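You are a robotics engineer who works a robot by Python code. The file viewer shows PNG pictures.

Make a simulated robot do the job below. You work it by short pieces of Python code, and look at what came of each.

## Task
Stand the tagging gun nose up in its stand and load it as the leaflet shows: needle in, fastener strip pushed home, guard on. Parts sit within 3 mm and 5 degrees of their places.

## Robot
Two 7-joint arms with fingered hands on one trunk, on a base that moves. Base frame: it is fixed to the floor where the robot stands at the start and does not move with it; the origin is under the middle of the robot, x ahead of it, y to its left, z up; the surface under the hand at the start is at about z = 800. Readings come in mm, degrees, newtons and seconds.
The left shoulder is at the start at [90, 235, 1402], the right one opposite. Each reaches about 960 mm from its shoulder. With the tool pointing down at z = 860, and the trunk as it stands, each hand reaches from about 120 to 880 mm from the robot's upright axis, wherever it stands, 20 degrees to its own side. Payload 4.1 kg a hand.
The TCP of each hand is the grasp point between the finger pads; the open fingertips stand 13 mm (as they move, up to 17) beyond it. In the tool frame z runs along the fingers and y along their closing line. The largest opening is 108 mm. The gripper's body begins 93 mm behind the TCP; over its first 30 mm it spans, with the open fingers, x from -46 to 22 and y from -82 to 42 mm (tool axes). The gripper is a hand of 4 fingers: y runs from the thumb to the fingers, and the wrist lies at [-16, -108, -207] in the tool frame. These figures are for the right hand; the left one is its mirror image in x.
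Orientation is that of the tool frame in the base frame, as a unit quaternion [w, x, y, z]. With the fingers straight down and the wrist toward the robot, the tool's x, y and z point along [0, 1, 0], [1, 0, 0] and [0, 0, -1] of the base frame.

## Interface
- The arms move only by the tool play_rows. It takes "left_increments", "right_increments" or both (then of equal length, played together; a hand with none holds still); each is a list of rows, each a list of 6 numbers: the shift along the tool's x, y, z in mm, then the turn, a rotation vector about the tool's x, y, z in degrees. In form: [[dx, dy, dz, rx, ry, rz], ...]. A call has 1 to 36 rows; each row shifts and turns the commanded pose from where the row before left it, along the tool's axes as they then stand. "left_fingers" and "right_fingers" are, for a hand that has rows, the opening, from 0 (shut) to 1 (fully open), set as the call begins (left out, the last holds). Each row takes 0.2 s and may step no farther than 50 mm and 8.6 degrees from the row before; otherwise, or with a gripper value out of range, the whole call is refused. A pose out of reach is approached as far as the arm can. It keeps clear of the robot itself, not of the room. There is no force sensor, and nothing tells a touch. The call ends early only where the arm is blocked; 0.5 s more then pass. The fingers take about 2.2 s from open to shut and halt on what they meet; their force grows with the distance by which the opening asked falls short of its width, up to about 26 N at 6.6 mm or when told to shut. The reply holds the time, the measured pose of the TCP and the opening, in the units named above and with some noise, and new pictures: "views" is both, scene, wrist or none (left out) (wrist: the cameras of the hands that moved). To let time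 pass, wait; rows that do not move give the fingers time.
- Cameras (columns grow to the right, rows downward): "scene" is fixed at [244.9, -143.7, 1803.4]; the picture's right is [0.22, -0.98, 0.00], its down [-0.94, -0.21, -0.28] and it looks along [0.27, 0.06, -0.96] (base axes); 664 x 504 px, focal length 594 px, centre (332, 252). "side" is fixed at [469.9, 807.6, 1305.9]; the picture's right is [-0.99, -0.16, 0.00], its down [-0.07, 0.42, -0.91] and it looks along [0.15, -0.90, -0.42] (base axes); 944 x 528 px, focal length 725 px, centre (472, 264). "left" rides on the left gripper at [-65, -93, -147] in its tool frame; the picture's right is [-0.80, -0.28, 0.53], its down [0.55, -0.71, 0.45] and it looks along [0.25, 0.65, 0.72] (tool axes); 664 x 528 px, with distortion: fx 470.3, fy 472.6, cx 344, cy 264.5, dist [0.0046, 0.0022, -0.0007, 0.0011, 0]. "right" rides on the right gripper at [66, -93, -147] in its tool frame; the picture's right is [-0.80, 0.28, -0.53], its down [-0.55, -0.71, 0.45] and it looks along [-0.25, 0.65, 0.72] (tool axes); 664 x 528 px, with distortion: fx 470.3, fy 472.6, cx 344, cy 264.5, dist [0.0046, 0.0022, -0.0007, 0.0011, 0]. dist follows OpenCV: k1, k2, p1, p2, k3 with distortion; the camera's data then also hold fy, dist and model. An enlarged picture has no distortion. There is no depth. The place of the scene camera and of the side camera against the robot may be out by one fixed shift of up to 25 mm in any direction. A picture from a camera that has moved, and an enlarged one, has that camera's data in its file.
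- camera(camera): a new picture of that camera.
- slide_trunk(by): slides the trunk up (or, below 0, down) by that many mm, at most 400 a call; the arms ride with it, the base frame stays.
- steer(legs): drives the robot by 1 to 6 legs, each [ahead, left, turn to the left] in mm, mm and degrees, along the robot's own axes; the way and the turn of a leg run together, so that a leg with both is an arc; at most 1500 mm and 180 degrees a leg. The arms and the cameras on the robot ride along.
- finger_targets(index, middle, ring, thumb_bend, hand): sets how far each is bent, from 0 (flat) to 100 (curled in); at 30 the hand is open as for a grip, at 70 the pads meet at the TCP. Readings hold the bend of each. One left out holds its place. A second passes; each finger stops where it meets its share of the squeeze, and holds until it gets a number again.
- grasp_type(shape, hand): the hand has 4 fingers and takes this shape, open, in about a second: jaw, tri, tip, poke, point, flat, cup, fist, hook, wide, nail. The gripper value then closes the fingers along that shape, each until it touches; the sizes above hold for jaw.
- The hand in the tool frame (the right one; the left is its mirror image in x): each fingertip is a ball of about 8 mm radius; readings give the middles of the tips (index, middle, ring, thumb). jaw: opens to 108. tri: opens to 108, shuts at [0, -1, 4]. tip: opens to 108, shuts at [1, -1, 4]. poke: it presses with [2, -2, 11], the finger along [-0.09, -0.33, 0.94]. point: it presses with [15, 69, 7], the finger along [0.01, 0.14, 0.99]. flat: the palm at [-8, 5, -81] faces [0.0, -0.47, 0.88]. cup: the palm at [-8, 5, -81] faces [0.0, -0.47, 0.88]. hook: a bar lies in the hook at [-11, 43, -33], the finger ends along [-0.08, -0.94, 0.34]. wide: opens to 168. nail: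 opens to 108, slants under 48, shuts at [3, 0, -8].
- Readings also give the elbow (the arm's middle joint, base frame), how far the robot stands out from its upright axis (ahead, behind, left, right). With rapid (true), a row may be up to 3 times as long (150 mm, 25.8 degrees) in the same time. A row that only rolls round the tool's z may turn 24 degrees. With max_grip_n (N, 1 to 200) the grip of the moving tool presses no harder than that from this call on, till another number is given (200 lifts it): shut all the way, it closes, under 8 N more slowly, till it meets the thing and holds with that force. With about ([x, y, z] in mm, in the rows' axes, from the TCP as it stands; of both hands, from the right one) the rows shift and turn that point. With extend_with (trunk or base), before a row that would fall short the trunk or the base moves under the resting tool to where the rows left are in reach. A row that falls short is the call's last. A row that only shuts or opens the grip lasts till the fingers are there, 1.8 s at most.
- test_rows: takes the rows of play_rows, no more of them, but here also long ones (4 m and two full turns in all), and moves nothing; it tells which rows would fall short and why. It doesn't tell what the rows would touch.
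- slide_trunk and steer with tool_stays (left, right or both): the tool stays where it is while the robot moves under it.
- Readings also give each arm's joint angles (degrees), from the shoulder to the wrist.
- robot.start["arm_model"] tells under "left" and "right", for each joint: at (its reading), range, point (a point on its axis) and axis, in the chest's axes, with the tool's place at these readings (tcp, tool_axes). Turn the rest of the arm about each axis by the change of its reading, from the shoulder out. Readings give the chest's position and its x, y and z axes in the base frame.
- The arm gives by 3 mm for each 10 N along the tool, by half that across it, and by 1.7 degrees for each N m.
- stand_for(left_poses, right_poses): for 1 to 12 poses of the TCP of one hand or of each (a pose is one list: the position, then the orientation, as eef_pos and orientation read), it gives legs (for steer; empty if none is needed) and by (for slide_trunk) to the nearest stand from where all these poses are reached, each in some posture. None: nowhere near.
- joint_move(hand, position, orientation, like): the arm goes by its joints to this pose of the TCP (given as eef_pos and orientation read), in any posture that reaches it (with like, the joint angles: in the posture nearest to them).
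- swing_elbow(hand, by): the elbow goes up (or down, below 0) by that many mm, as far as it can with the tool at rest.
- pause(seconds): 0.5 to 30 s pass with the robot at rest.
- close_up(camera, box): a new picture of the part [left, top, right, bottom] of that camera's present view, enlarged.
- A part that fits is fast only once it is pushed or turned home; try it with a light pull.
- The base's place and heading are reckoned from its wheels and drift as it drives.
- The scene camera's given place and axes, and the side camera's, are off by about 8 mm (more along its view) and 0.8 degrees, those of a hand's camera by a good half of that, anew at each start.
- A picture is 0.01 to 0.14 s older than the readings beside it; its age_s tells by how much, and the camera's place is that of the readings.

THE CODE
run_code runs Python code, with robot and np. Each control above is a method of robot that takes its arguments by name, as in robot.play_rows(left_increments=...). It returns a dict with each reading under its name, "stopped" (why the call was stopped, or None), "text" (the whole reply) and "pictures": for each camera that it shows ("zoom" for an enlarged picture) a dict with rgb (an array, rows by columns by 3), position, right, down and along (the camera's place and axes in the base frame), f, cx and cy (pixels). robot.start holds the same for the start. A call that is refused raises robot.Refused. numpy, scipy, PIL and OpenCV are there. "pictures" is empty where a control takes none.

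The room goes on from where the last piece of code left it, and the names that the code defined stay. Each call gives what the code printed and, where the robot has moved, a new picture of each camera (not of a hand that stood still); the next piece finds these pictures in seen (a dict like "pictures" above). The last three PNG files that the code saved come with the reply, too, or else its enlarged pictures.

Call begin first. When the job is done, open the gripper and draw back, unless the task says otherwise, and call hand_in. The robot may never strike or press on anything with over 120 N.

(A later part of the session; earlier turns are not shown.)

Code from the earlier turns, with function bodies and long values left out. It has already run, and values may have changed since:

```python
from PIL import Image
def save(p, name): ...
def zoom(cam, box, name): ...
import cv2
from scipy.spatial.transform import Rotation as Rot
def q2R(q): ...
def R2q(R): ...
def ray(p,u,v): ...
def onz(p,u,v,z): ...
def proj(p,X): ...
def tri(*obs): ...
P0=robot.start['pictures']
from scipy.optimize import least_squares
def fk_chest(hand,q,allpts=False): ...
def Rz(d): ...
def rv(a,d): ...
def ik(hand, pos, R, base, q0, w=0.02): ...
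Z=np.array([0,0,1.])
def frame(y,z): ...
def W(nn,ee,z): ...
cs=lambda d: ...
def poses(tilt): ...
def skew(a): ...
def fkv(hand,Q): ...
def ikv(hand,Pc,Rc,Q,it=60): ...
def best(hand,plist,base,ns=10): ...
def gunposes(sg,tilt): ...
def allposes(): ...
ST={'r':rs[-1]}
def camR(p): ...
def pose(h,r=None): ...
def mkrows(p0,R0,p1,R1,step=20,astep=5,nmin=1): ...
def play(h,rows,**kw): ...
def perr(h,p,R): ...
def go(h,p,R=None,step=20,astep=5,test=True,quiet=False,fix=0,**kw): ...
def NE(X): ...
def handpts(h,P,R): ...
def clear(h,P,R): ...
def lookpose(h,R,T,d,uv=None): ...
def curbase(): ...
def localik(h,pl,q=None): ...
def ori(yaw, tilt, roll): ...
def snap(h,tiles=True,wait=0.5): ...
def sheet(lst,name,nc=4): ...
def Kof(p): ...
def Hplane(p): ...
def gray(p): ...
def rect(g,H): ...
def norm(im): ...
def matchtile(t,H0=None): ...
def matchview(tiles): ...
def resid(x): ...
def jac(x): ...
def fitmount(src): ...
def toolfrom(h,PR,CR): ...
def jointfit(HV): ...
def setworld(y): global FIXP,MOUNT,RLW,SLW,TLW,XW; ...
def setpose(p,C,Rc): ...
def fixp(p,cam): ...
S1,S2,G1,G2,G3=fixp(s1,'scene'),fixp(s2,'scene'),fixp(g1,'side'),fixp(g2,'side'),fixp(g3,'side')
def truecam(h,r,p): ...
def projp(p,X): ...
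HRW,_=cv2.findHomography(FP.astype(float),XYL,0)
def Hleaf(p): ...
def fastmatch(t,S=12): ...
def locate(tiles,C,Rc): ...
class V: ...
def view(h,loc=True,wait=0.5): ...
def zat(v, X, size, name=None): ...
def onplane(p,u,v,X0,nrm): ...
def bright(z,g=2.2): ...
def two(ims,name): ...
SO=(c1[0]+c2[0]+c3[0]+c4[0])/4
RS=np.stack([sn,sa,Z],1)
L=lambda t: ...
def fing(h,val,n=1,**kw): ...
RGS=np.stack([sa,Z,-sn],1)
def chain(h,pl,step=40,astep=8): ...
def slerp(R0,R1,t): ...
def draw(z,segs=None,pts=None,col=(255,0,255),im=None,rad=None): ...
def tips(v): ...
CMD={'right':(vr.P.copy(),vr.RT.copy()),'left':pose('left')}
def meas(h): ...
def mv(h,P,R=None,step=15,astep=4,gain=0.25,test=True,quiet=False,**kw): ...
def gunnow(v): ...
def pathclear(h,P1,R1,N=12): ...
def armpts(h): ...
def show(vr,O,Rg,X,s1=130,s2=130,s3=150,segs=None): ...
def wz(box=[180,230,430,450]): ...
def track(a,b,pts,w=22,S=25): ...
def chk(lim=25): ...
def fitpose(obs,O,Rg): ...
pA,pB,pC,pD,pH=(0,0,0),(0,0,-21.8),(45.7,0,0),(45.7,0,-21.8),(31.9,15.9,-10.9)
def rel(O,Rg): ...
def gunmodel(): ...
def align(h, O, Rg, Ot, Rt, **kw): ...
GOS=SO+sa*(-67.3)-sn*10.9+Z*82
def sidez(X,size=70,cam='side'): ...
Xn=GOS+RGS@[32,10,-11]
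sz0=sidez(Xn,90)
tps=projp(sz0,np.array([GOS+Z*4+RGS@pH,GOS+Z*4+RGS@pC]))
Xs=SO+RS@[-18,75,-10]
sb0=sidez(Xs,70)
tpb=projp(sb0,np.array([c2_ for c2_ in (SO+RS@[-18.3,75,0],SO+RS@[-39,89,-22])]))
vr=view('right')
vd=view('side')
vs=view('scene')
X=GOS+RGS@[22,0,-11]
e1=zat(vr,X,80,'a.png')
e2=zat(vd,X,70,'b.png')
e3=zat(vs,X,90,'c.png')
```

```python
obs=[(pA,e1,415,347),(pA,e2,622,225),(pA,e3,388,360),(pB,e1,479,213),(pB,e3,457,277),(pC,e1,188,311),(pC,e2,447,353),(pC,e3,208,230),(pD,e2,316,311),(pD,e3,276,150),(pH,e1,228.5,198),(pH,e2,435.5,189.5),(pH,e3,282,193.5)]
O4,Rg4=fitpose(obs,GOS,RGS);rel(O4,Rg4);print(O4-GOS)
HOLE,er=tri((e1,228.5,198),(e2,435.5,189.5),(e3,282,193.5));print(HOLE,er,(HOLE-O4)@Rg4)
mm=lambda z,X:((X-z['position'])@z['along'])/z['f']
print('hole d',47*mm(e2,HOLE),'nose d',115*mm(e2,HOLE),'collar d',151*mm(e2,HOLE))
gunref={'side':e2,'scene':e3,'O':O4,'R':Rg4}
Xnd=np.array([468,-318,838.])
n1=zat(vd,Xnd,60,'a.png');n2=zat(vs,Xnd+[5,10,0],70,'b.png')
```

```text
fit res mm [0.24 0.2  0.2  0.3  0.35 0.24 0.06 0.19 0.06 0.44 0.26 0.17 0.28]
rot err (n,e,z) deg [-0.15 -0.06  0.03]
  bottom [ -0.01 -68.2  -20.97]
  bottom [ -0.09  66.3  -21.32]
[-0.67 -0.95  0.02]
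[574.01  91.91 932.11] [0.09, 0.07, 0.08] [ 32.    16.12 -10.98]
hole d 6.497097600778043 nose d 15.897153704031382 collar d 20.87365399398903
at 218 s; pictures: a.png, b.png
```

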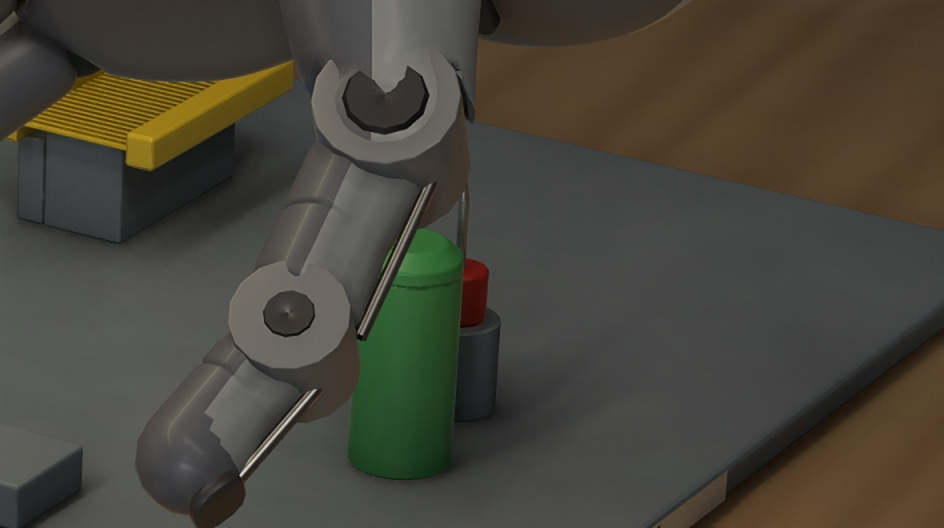

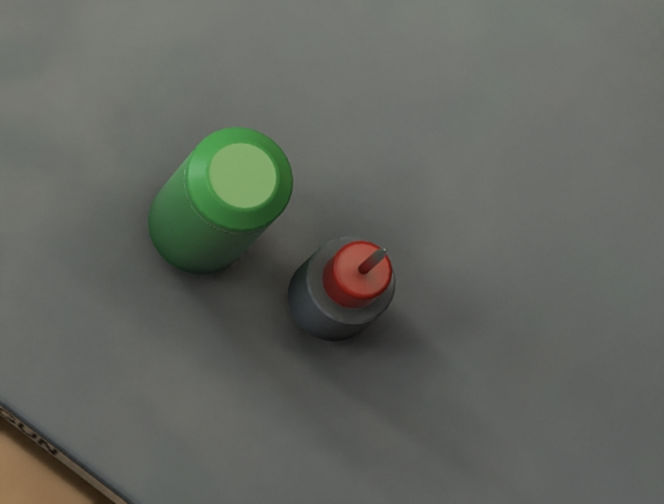

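```python
tipN=tri((n2,385,249),(G2,621,204));print('needle tip',tipN)
topG=tri((n2,243,175),(G2,573,260));print('guard top',topG)
Nx=tipN[0]
# heights along the needle's axis from the side picture
def height_on_axis(p,u,v,X0):
    o,d=ray(p,u,v); t=((X0-o)[:2]@d[:2])/(d[:2]@d[:2]); return o+t*d
print('collar top',height_on_axis(G2,618,286,Nx),'holder top',height_on_axis(G2,617,329,Nx),'holder base',height_on_axis(G2,616,408,Nx))
print('guard base',height_on_axis(G2,563,452,topG[0]),'guard shoulder',height_on_axis(G2,573,276,topG[0]))
zc_=height_on_axis(G2,618,286,Nx)[2]
print('collar top centre',onz(n2,363,270,zc_),'d',58*mm(n2,Nx),'holder d',90*mm(n2,Nx),'guard d',106*mm(n2,topG[0]),'needle d',10*mm(n2,Nx))
print('dist',NE(topG[0])-NE(Nx))
def leafpt(x,y): 
    xy=cv2.perspectiveTransform(np.array([[[x,y]]],float),HRW)[0,0]; return TLW+SLW*RLW[:,:2]@xy
l1=zat(vr,leafpt(908,185),40,'a.png'); l2=zat(vr,leafpt(845,310),60,'b.png')
```

```text
needle tip (array([ 470.31, -314.05,  859.11]), [0.07, 0.07])
guard top (array([ 479.88, -285.14,  856.17]), [0.15, 0.15])
collar top [ 469.87 -314.05  838.68] holder top [ 469.47 -314.06  827.85] holder base [ 468.53 -314.07  807.74]
guard base [ 479.71 -285.14  808.52] guard shoulder [ 479.82 -285.14  852.31]
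collar top centre [ 470.12 -314.16  838.68] d 11.345537706068912 holder d 17.605144716313827 guard d 20.904317839914953 needle d 1.9561271907015365
dist [-3.28 30.28 -2.94]
at 218 s; pictures: a.png, b.png
```

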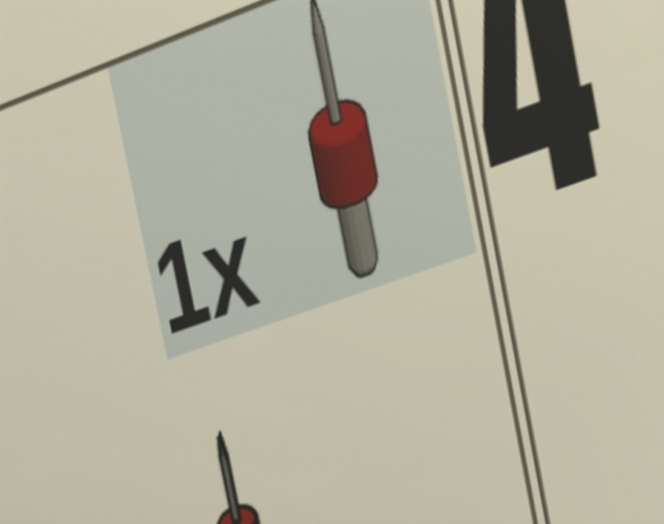

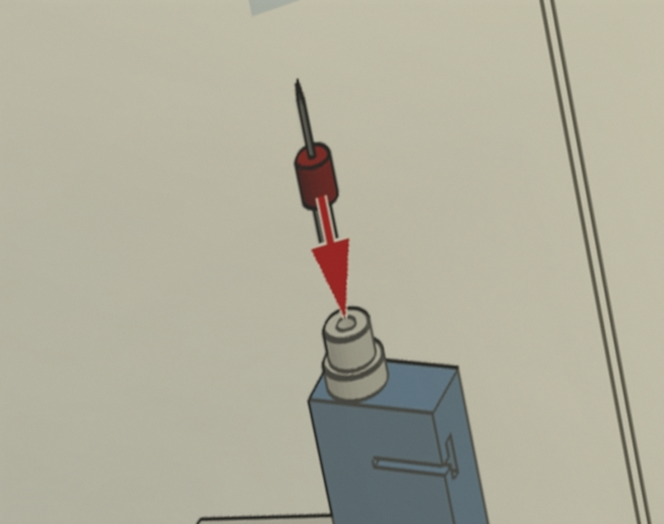

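```python
NC=np.array([470.15,-314.1,835.5])
Rn=ori(-8,0,0); Pn=NC-Rn@[-0.3,2.0,3.8]
P1=W(480,100,1010)
print(pathclear('right',P1,ori(10,0,0)))
mv('right',P1,ori(10,0,0),step=20,astep=5)
r=robot.grasp_type(shape='tri',hand='right');ST['r']=r
fing('right',0.28)
mv('right',Pn+Z*110,Rn,step=20,astep=5)
mv('right',Pn+Z*45,Rn,step=15)
def circ(C,r,ax=Z,N=24):
    ax=np.array(ax,float);u=np.cross(ax,[1,0,0.01]);u/=np.linalg.norm(u);w=np.cross(ax,u)
    p=[C+r*(np.cos(t)*u+np.sin(t)*w) for t in np.linspace(0,2*np.pi,N+1)];return [(p[i],p[i+1]) for i in range(N)]
NX=np.array([470.2,-314.1,0]);GX=np.array([479.85,-285.15,0])
segN=circ(NX+Z*838.8,5.5)+circ(NX+Z*827.5,8.8)+[(NX+Z*838.8,NX+Z*859.1)]+circ(GX+Z*856.2,6.3)+circ(GX+Z*852.3,10.4)+circ(GX+Z*808.3,10.4)
vr=view('right',loc=False);_=show(vr,None,None,NC+Z*15,100,130,150,segs=segN);print(vr.P-CMD['right'][0])
```

```text
[75.53 92.41]
right at [ 477.9 -110.  1010. ] err [-0.35 -1.94  0.  ] [ 0.3  -0.2   0.28] q [-5, 28, -38, 144, -9, -98, 48] w 59.3
open 0.28 30.5 [59.0, 59.0, 95.0, 58.0] [[9.7, 22.3, 4.6], [-10.1, 21.7, 3.4], [-27.3, -7.8, -60.3], [-1.6, -24.3, 2.1]]
right at [ 468.5 -313.6  948. ] err [-0.12 -0.83 -1.3 ] [-0.36 -0.06 -0.01] q [-17, 37, -12, 130, 3, -77, 51] w 30.4
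right at [ 468.  -312.2  884. ] err [-0.62  0.57 -0.3 ] [-0.16  0.05 -0.01] q [-18, 33, -14, 120, -2, -67, 51] w 30.4
[-0.38  0.32  0.5 ]
at 229 s; pictures: scene, right, side, a.png, b.png, c.png
```

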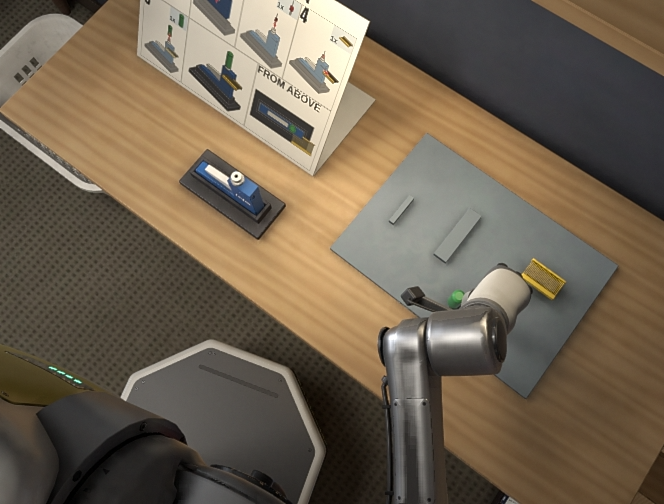

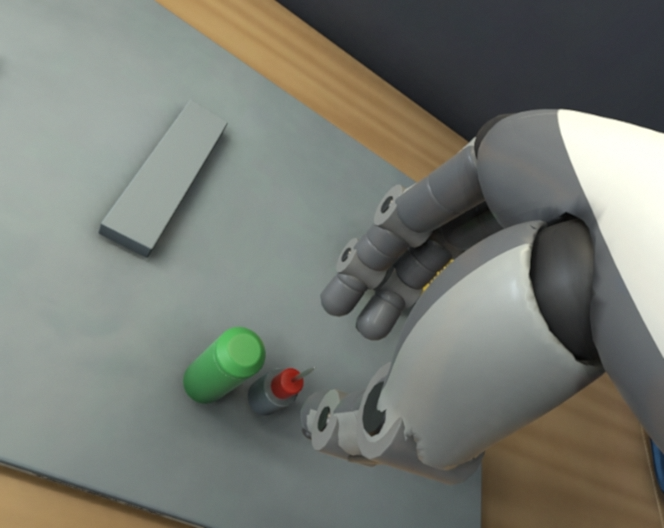

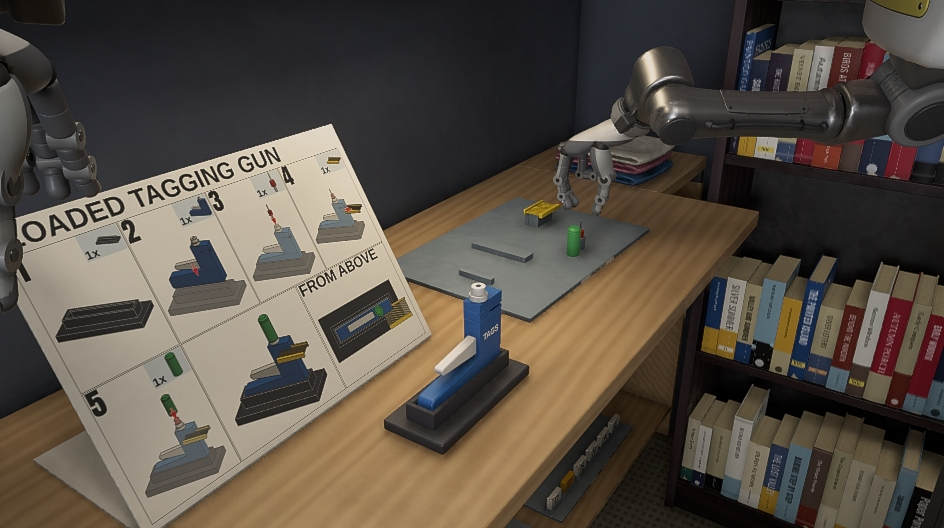

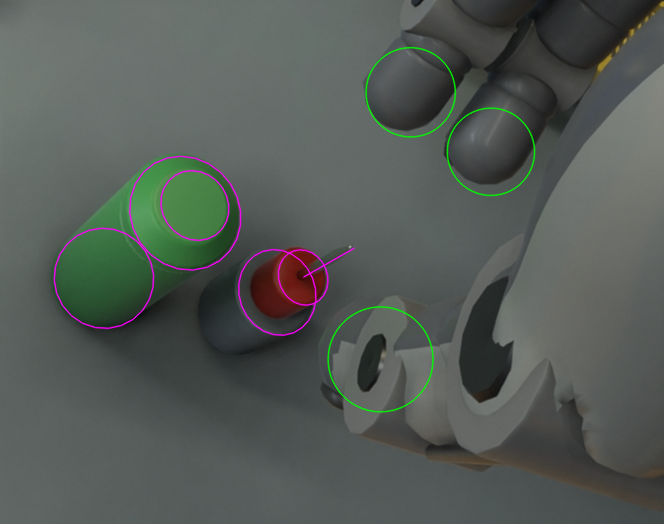

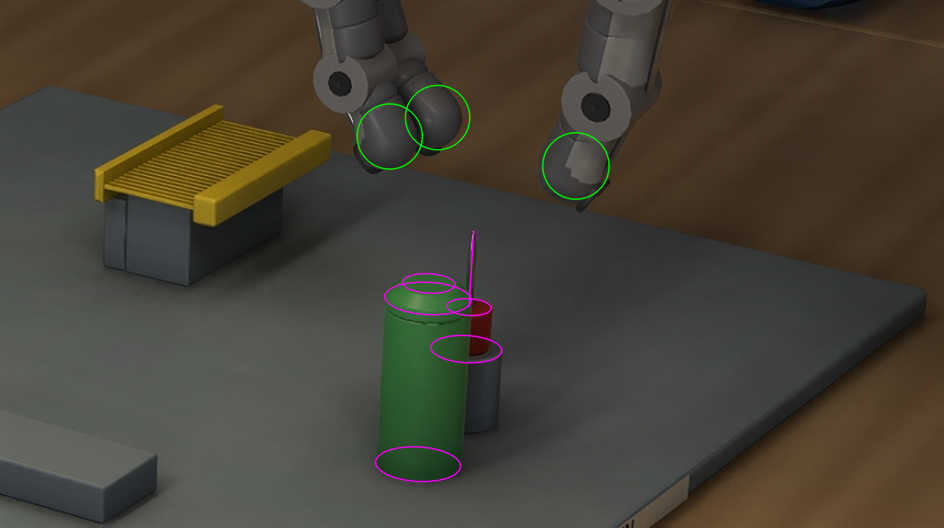

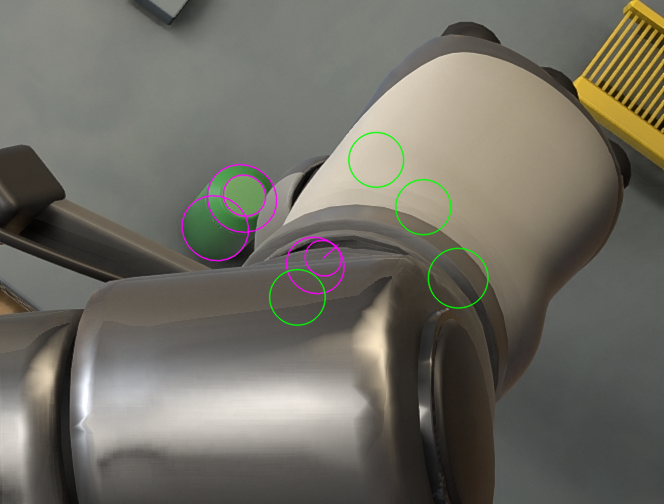

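```python
mv('right',Pn+Z*15,Rn,step=6)
mv('right',Pn,Rn,step=4)
fing('right',0.2)
vr=view('right',loc=False);_=show(vr,None,None,NC+Z*5,80,80,150,segs=segN);print(vr.P-Pn,(tips(vr)-NC)@Rn)
```

```text
right at [ 467.8 -313.2  855. ] err [-0.82 -0.43  0.7 ] [-0.26 -0.01  0.14] q [-18, 32, -15, 115, -4, -62, 52] w 30.4
right at [ 468.3 -311.1  839.1] err [-0.32  1.67 -0.2 ] [0.2  0.11 0.14] q [-18, 31, -15, 112, -4, -60, 52] w 30.4
open 0.2 20.2 [64.0, 63.0, 96.0, 63.0] [[8.5, 15.9, 4.0], [-9.7, 17.0, 4.5], [-26.3, -6.9, -60.5], [0.6, -14.8, 1.7]]
[-0.13  2.37  0.85] [[ 12.27  14.58  -0.81]
 [ -7.43  13.92   0.24]
 [-25.14 -10.6  -64.21]
 [  1.   -22.79  -2.03]]
at 233 s; pictures: scene, right, side, a.png, b.png, c.png
```

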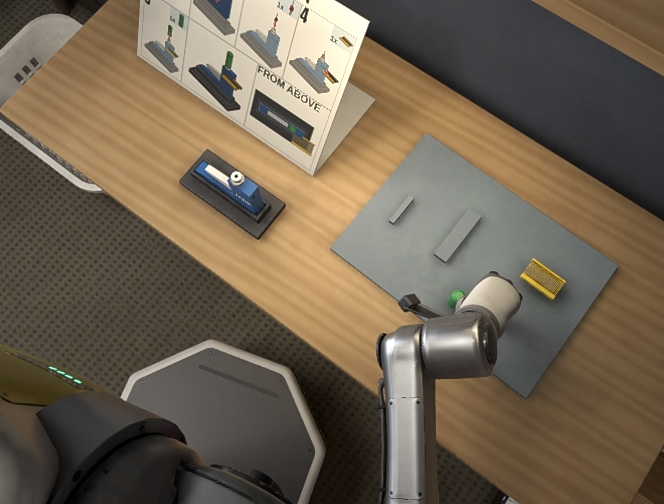

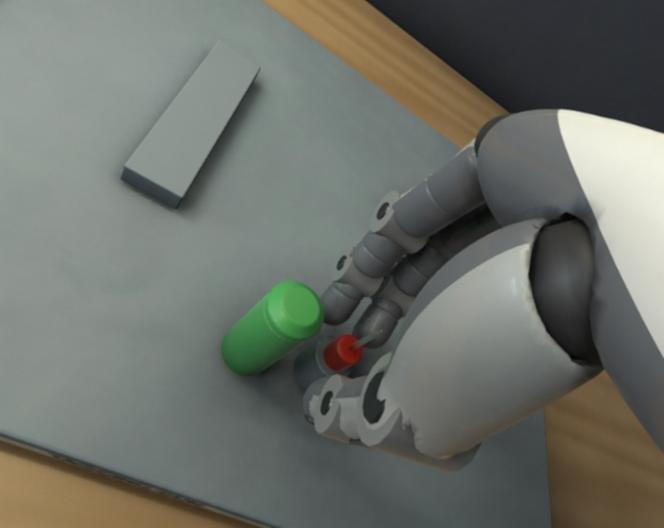

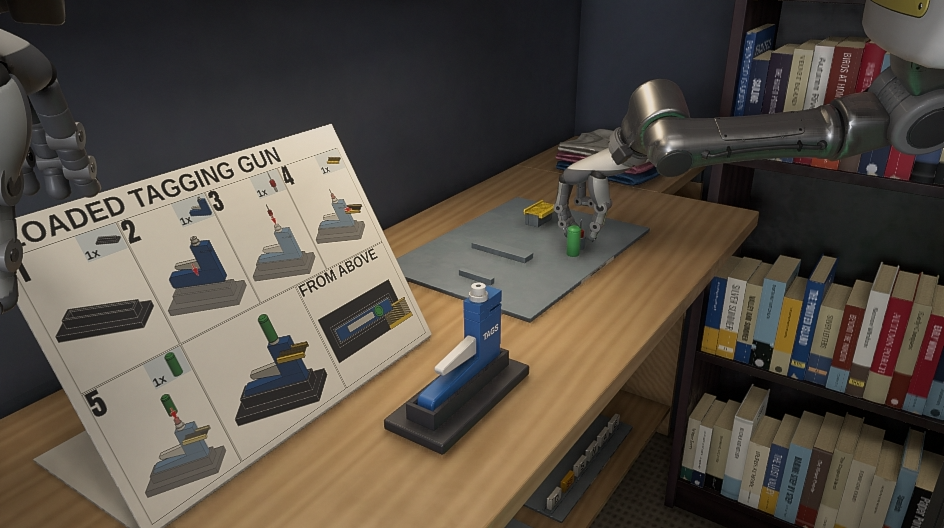

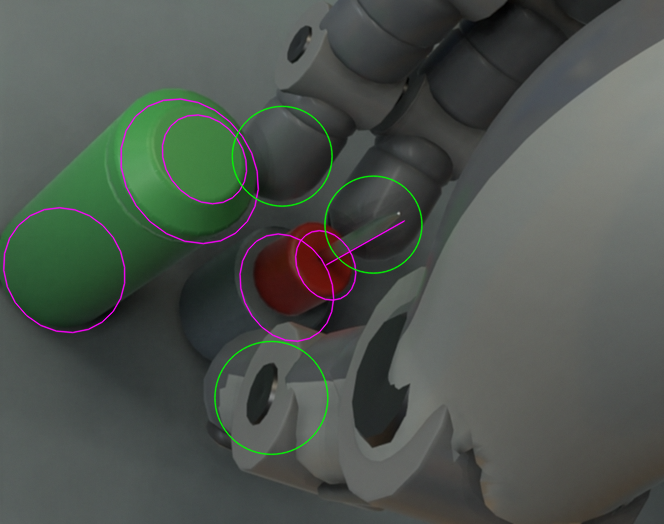

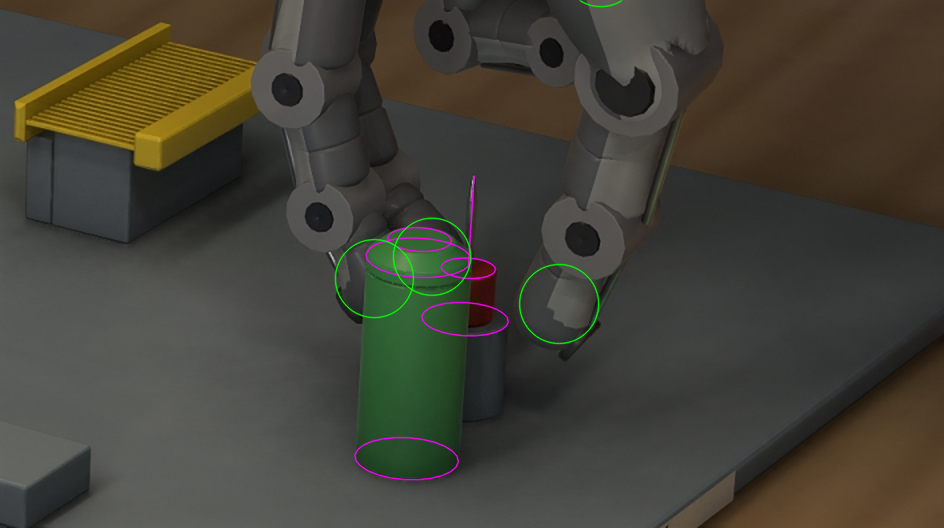

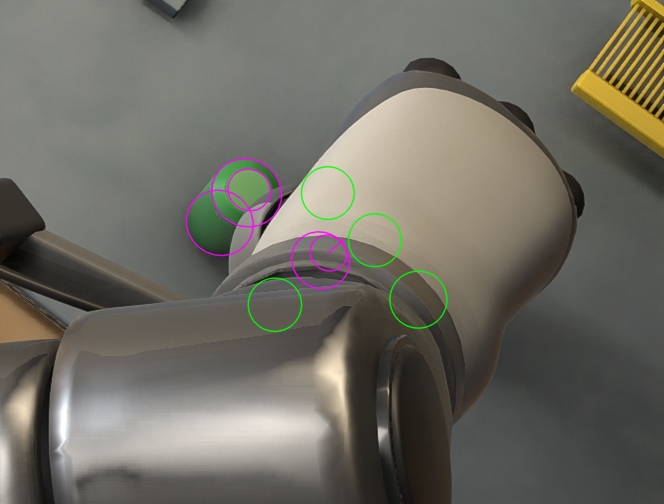

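```python
def refine(v,z,obs,sp=0.7):
    def f(y):
        q=setpose(z,v.C+y[3:],Rot.from_rotvec(np.radians(y[:3])).as_matrix()@v.R)
        return np.r_[np.concatenate([(projp(q,X)[0]-[u,w])*mm(q,X)/0.15 for X,u,w in obs]),y[:3]/0.06,y[3:]/sp]
    s=least_squares(f,np.zeros(6));print('refine',s.x,s.fun[:-6]*0.15)
    v.C=v.C+s.x[3:];v.R=Rot.from_rotvec(np.radians(s.x[:3])).as_matrix()@v.R;v.RT=v.R@MOUNT[v.h][1].T;v.P=v.C-v.RT@MOUNT[v.h][0];v.p=setpose(v.p,v.C,v.R)
refine(vr,_[0],[(tipN[0],398.5,213),(topG[0],201,150)])
print(vr.P-Pn,(tips(vr)-NC)@Rn)
d=(vr.P-Pn); d[2]=0
mv('right',CMD['right'][0]-d*0.8,step=2,gain=0)
fing('right',0.0,max_grip_n=6)
ST['r']=robot.pause(seconds=1.0);print(ST['r']['right_grip_width'],ST['r']['right_fingertips'])
vr=view('right',loc=False);_=show(vr,None,None,NC+Z*5,80,80,150,segs=segN)
```

```text
refine [-0.01  0.02 -0.01 -1.11 -0.38  0.18] [ 0.11 -0.05 -0.08  0.09]
[-1.31  1.95  1.04] [[ 11.28  13.81  -0.99]
 [ -8.42  13.14   0.05]
 [-26.1  -11.36 -64.41]
 [  0.01 -23.56  -2.22]]
right at [ 469.2 -314.2  840.6] err [-0.39 -0.28  1.35] [0.15 0.08 0.11] q [-18, 31, -15, 112, -4, -60, 52] w 20.2
open 0.0 3.9 [69.0, 67.0, 99.0, 68.0] [[10.6, 9.0, 4.1], [-8.8, 11.1, 5.7], [-26.6, -7.1, -65.1], [0.8, -10.7, 2.9]]
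5.2 [[10.6, 9.0, 4.1], [-8.4, 11.1, 4.0], [-26.8, -6.3, -66.9], [0.8, -10.7, 2.9]]
at 236 s; pictures: scene, right, side, a.png, b.png, c.png
```

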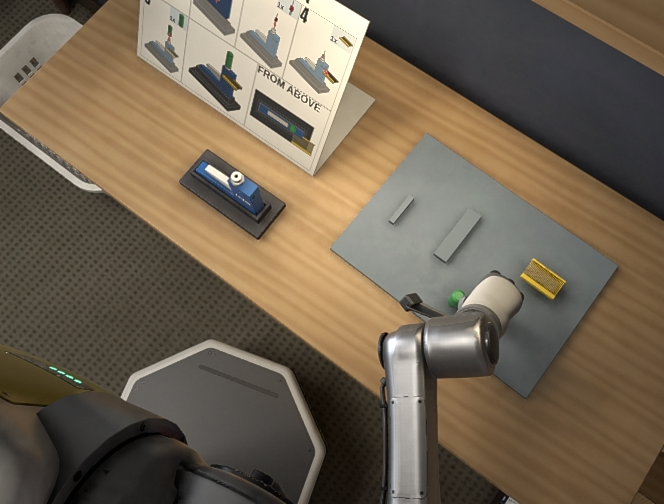

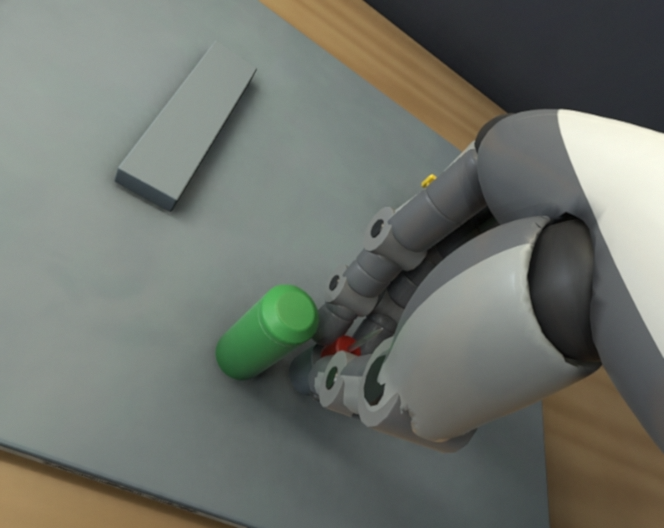

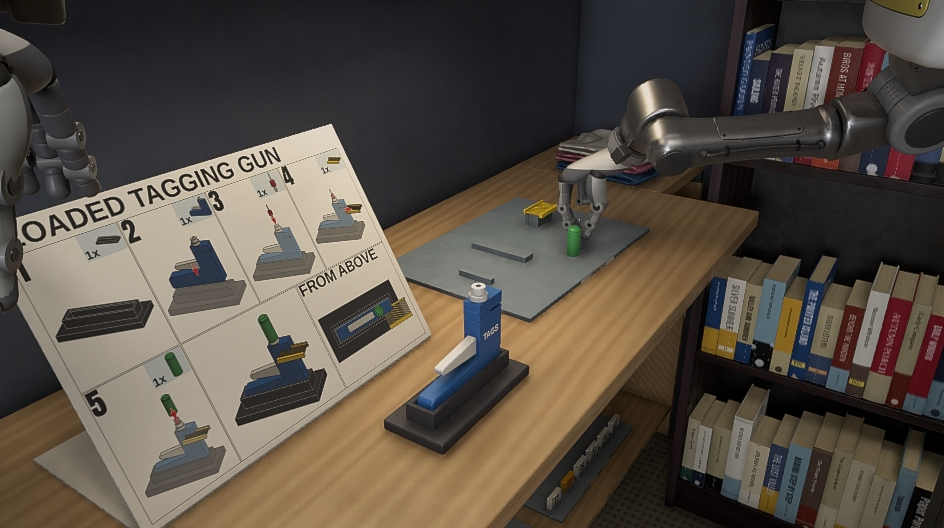

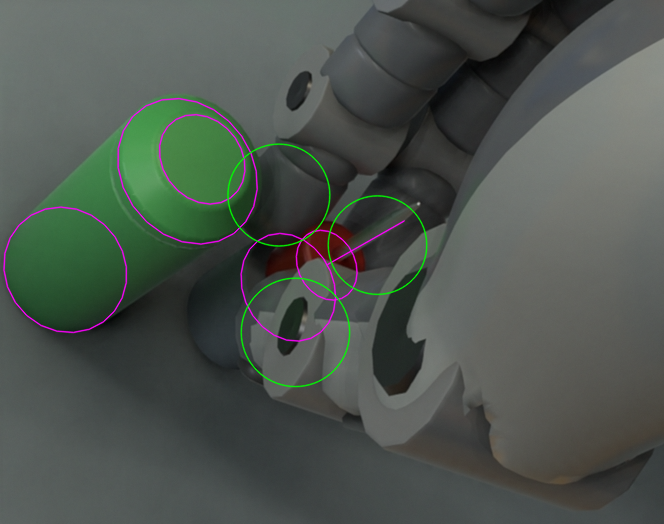

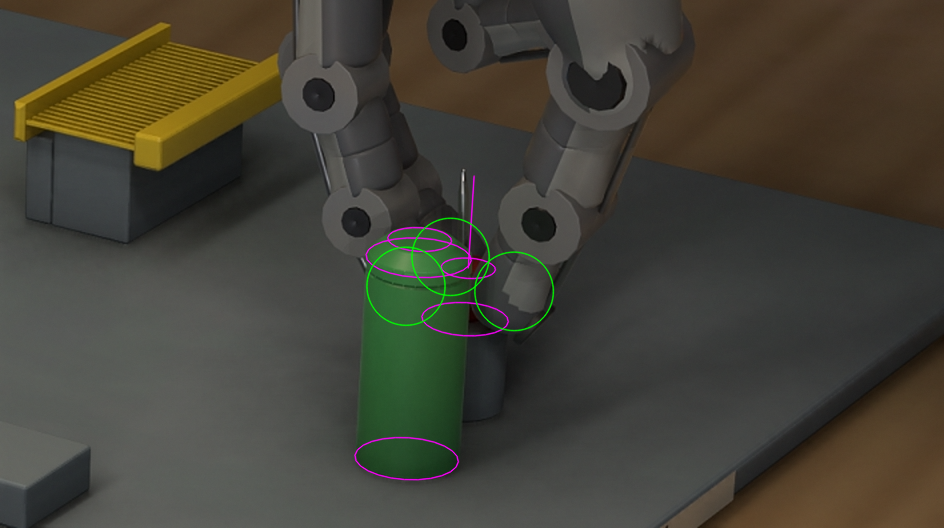

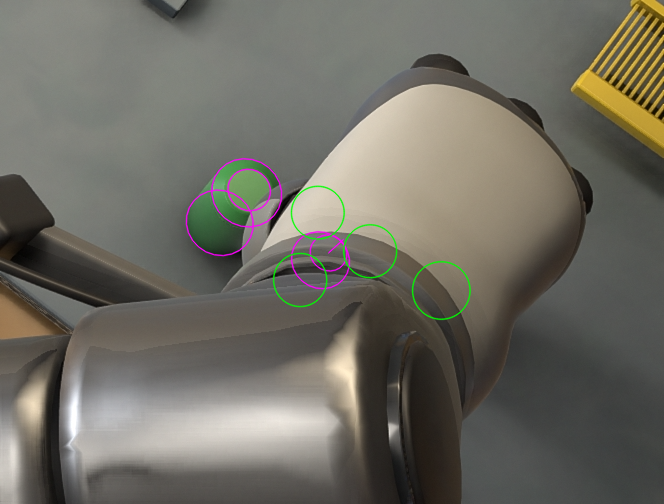

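```python
Pm=vr.P.copy(); print(Pm-CMD['right'][0], tips(vr)[:,2])
fing('right',0.18)
Rn2=ori(-8,4.5,0)
# keep the point between the tips, 2 mm lower
Pc,Rc=CMD['right']; mid=Pc+Rc@[0,1.5,3.8]
mv('right',mid-Z*1.9+Rn[:,0]*(-0.4)-Rn2@[0,1.5,3.8],Rn2,step=2,astep=2,gain=0)
vr=view('right',loc=False);z=zat(vr,NC+Z*5,80);Image.fromarray(draw(z,segN,tips(vr),rad=7.5)).save('a.png');print(tips(vr)[:,2])
fing('right',0.0,max_grip_n=5)
ST['r']=robot.pause(seconds=1.0);print(ST['r']['right_grip_width'],ST['r']['right_fingertips'])
vr=view('right',loc=False);z=zat(vr,NC+Z*5,80);Image.fromarray(draw(z,segN,tips(vr),rad=7.5)).save('b.png');print(tips(vr)[:,2])
zz=sidez(NC+Z*5,80);Image.fromarray(draw(zz,segN,tips(vr),rad=7.5)).save('c.png')
```

```text
[-0.36  0.14  0.7 ] [835.84 835.89 907.51 837.09]
open 0.18 18.0 [63.0, 62.0, 96.0, 63.0] [[9.9, 16.8, 5.3], [-9.9, 18.1, 4.8], [-26.7, -7.2, -61.4], [-0.1, -17.9, 2.7]]
right at [ 469.9 -314.7  837.5] err [ 0.77 -0.61  0.28] [ 0.36 -0.08  0.05] q [-20, 29, -14, 111, -10, -54, 53] w 18.4
[833.04 833.5  895.92 833.55]
open 0.0 3.7 [69.0, 68.0, 98.0, 67.0] [[9.2, 8.0, 5.2], [-9.3, 9.4, 5.5], [-27.4, -7.7, -65.4], [0.2, -12.2, 3.2]]
5.0 [[9.0, 7.7, 3.7], [-9.1, 8.7, 5.0], [-26.9, -5.7, -68.7], [0.7, -11.5, 2.9]]
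[833.77 833.48 904.92 833.28]
at 243 s; pictures: scene, right, side, a.png, b.png, c.png
```

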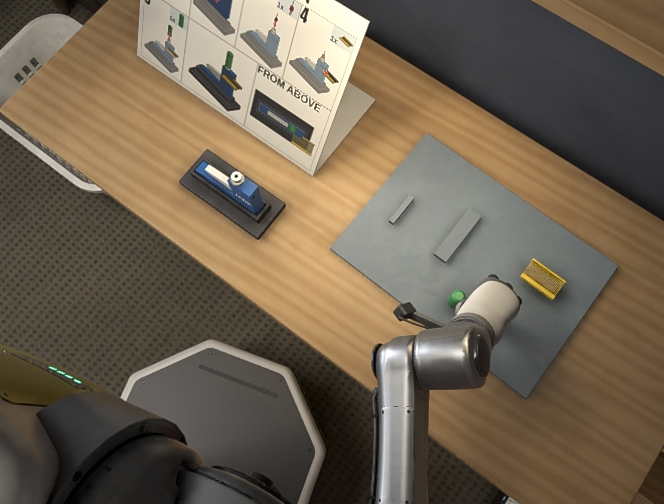

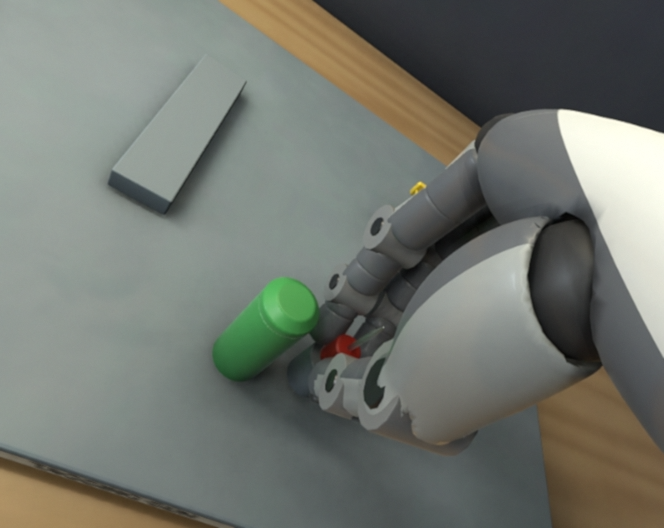

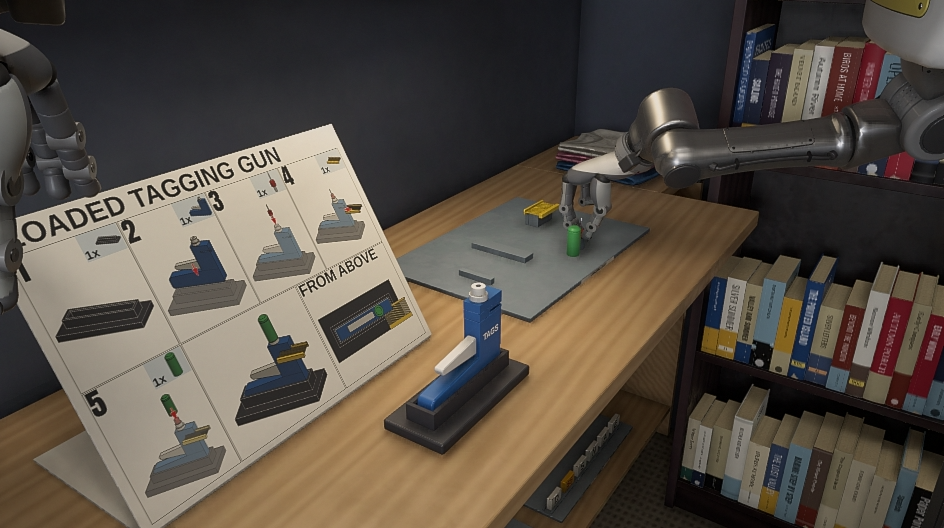

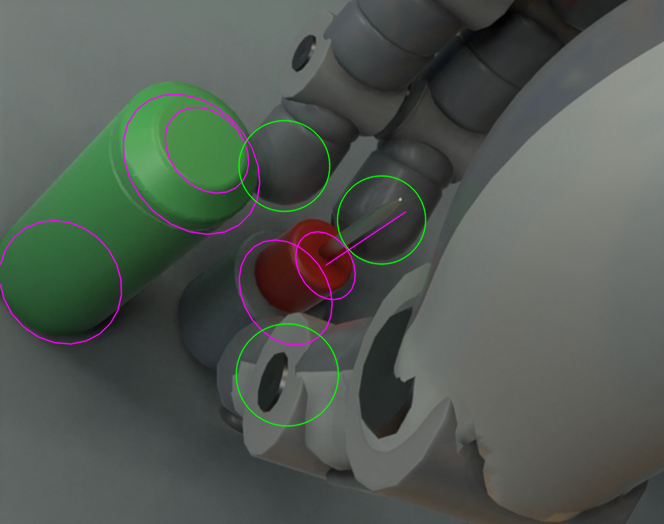

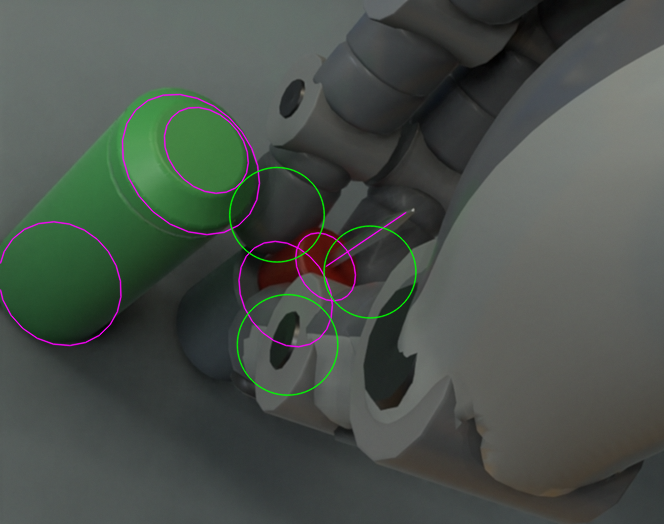

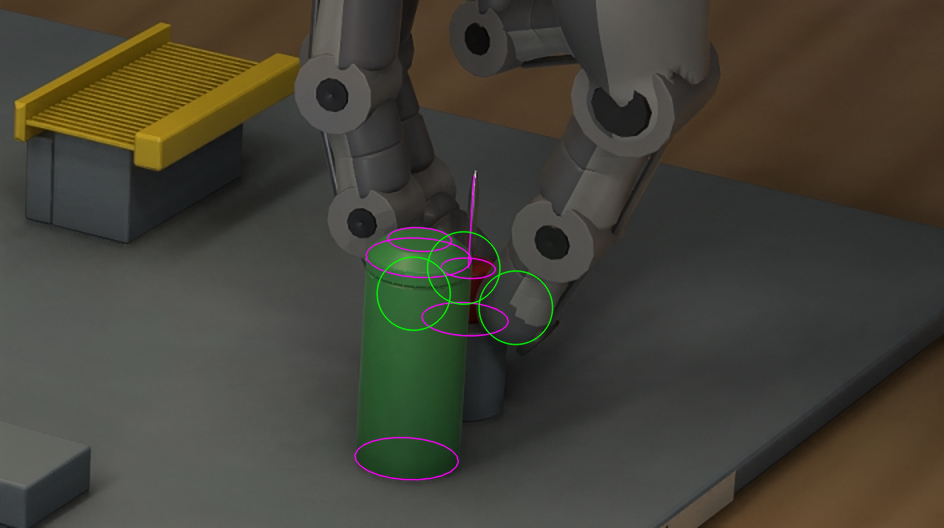

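```python
nb=[310,300,410,380]
q0_=wz(nb)
def ntrack():
    q=wz(nb); g=q['rgb'].astype(int); red=(g[...,0]>60)&(g[...,0]>2*g[...,1])&(g[...,0]>2*g[...,2])
    ys,xs=np.nonzero(red); print('  t',ST['r']['t'],'w',ST['r']['right_grip_width'],'red',red.sum(),np.round([xs.mean(),ys.mean()],1) if red.any() else None); return q,red.sum()
ims=[ntrack()[0]['rgb']]
for dz in(3,5,5,5):
    mv('right',CMD['right'][0]+Z*dz,step=1.5,gain=0,test=False); q,s=ntrack(); ims.append(q['rgb'])
    if s<1500: break
ST['r']=robot.pause(seconds=1.5); ims.append(ntrack()[0]['rgb'])
sheet(ims,'a.png',3); save(sidez(NC+Z*20,80),'b.png')
```

```text
t 242.8 w 5.6 red 16424 [238.  304.6]
right at [ 469.2 -315.6  839.2] err [ 0.07 -1.51 -1.02] [ 0.36 -0.08  0.05] q [-20, 29, -14, 112, -10, -55, 53] w 3.0
  t 243.7 w 3.0 red 12259 [225.9 298. ]
right at [ 469.  -314.3  844.8] err [-0.13 -0.21 -0.42] [ 0.36 -0.08  0.05] q [-20, 29, -14, 112, -9, -56, 53] w 4.6
  t 245.0 w 4.6 red 15722 [226.4 309.4]
right at [ 469.1 -313.8  848.5] err [-0.03  0.29 -1.72] [ 0.36 -0.08  0.05] q [-20, 29, -14, 113, -9, -56, 53] w 3.8
  t 246.3 w 3.8 red 20817 [201.  320.5]
right at [ 469.2 -314.8  853.6] err [ 0.07 -0.71 -1.62] [ 0.36 -0.08  0.05] q [-20, 30, -14, 114, -9, -57, 53] w 4.7
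  t 247.6 w 4.7 red 23392 [204.6 318.5]
  t 249.1 w 3.7 red 20734 [199.8 315. ]
at 249 s; pictures: scene, right, side, a.png, b.png
```

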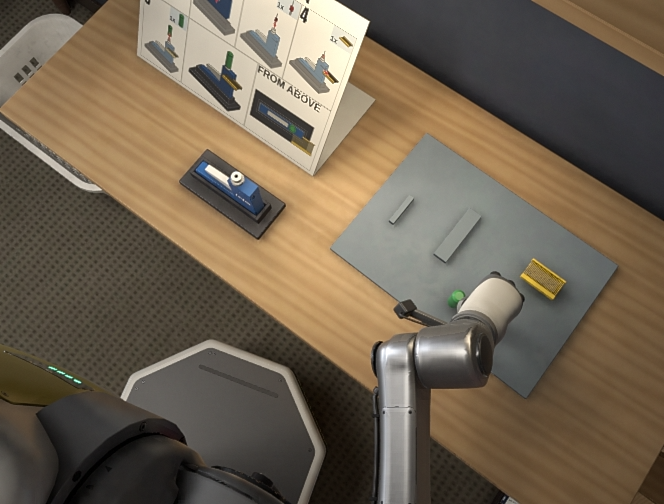

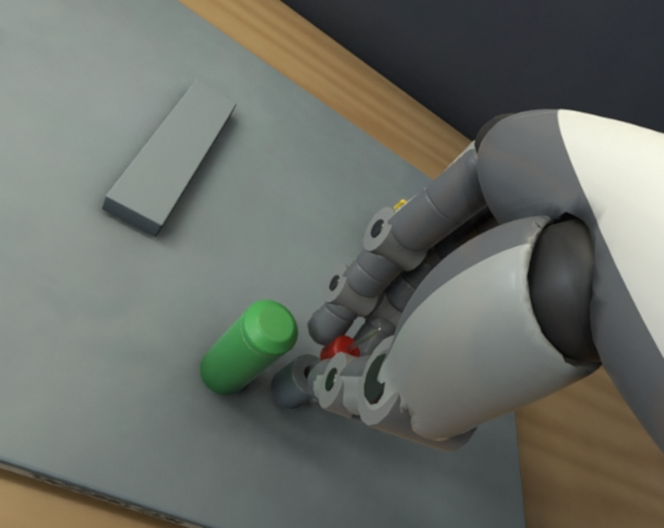

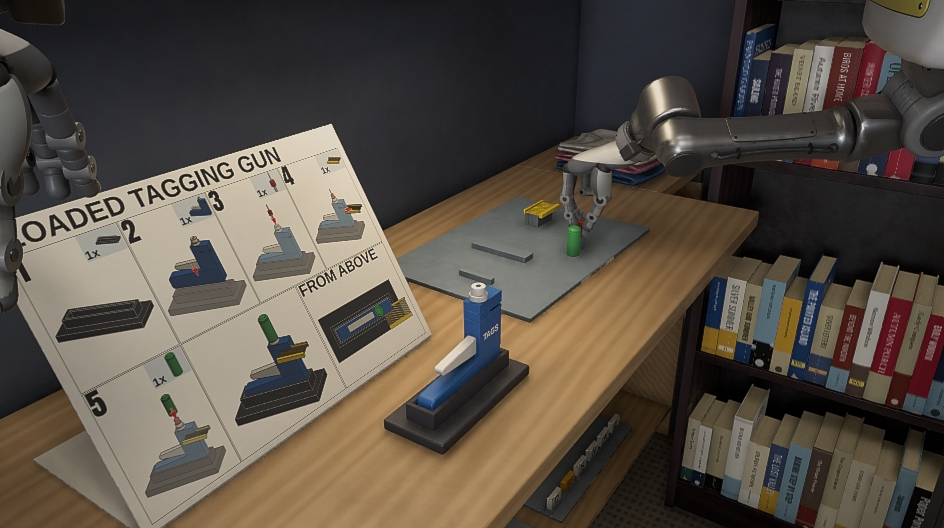

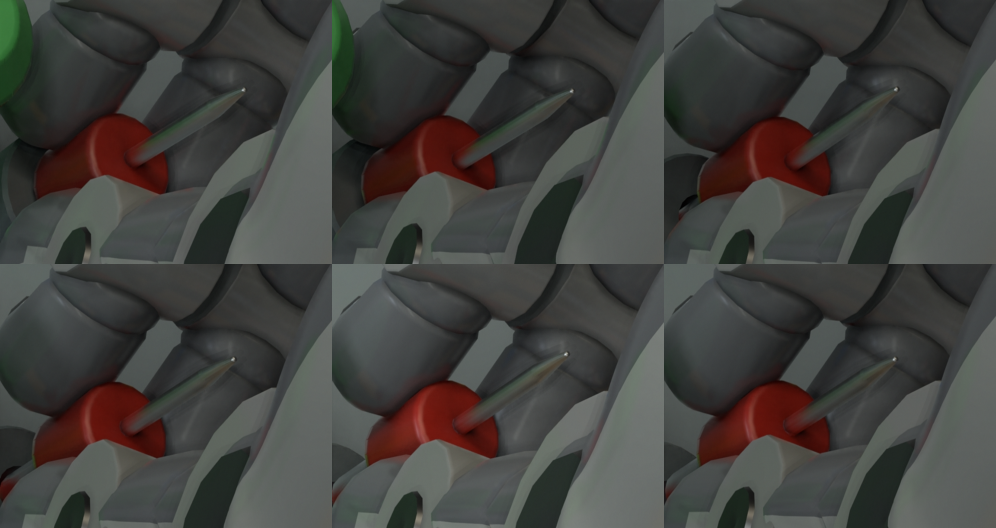

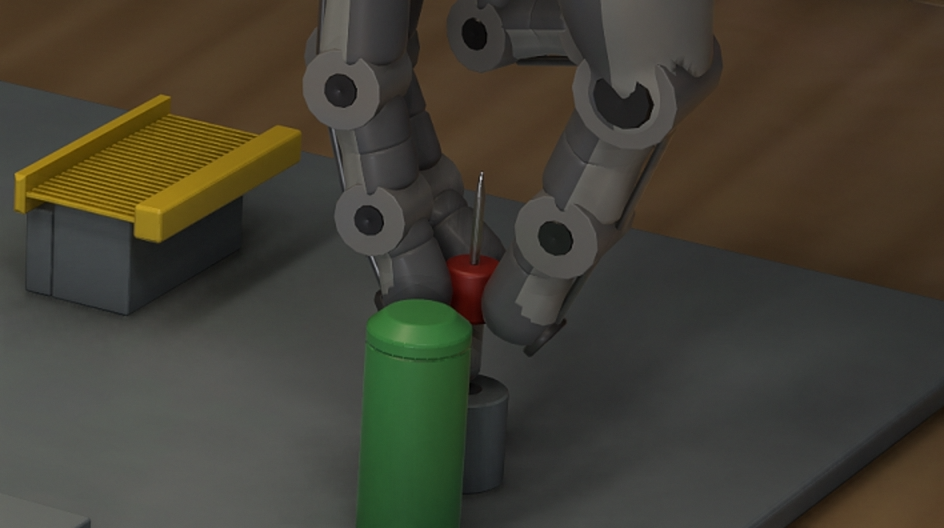

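```python
def nchk():
    q,s=ntrack()
    if s<6000: raise RuntimeError('needle lost')
    return q
Rn3=ori(5,4.5,0)
Pab=HOLE+Z*(24.5+13)-Rn3@[0,1.0,0]
print(robot.test_rows(right_increments=chain('right',[(CMD['right'][0]+Z*50,Rn2),(W(490,200,975),Rn3),(Pab,Rn3),(Pab-Z*30,Rn3)],30,8))['text'])
mv('right',CMD['right'][0]+Z*45,step=6);nchk()
mv('right',W(520,50,930),slerp(Rn2,Rn3,0.5),step=10);nchk()
mv('right',W(490,220,975),Rn3,step=10);nchk()
mv('right',Pab,Rn3,step=8);q=nchk()
vr=view('right')
f1=zat(vr,vr.P,45,'a.png'); f2=sidez(HOLE+Z*28,75); save(f2,'b.png')
```

```text
every row is in reach
right fingertips at the last pose, as now bent (base frame): [[585.0, 99.0, 936.0], [578.0, 81.0, 936.0], [554.0, 71.0, 1006.0], [563.0, 96.0, 936.0]]
right at [ 469.5 -314.3  900.2] err [ 0.37 -0.21 -0.02] [ 0.36 -0.08  0.05] q [-20, 32, -13, 122, -6, -64, 52] w 2.5
  t 251.2 w 2.5 red 21428 [195.5 314.3]
right at [ 492.5 -170.4  930.5] err [-1.41 -0.26  0.5 ] [-0.15 -0.13 -0.03] q [-14, 23, -29, 129, -19, -78, 51] w 3.2
  t 254.7 w 3.2 red 22613 [198.  315.5]
right at [537.4  -4.3 974.7] err [ 0.29 -1.29 -0.3 ] [-0.12 -0.   -0.23] q [2, 12, -49, 126, -28, -96, 55] w 3.9
  t 258.8 w 3.9 red 23978 [202.1 316.7]
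right at [571.9  92.7 969.8] err [-1.17  0.46  0.26] [-0.12 -0.   -0.23] q [8, 1, -54, 112, -31, -98, 60] w 4.3
  t 261.9 w 4.3 red 24523 [204.7 316.2]
right leaflet pts 60 (array([-0.02, -0.01,  0.04,  0.79, -0.02, -0.86]), 0.07)
at 262 s; pictures: scene, right, side, a.png, b.png
```

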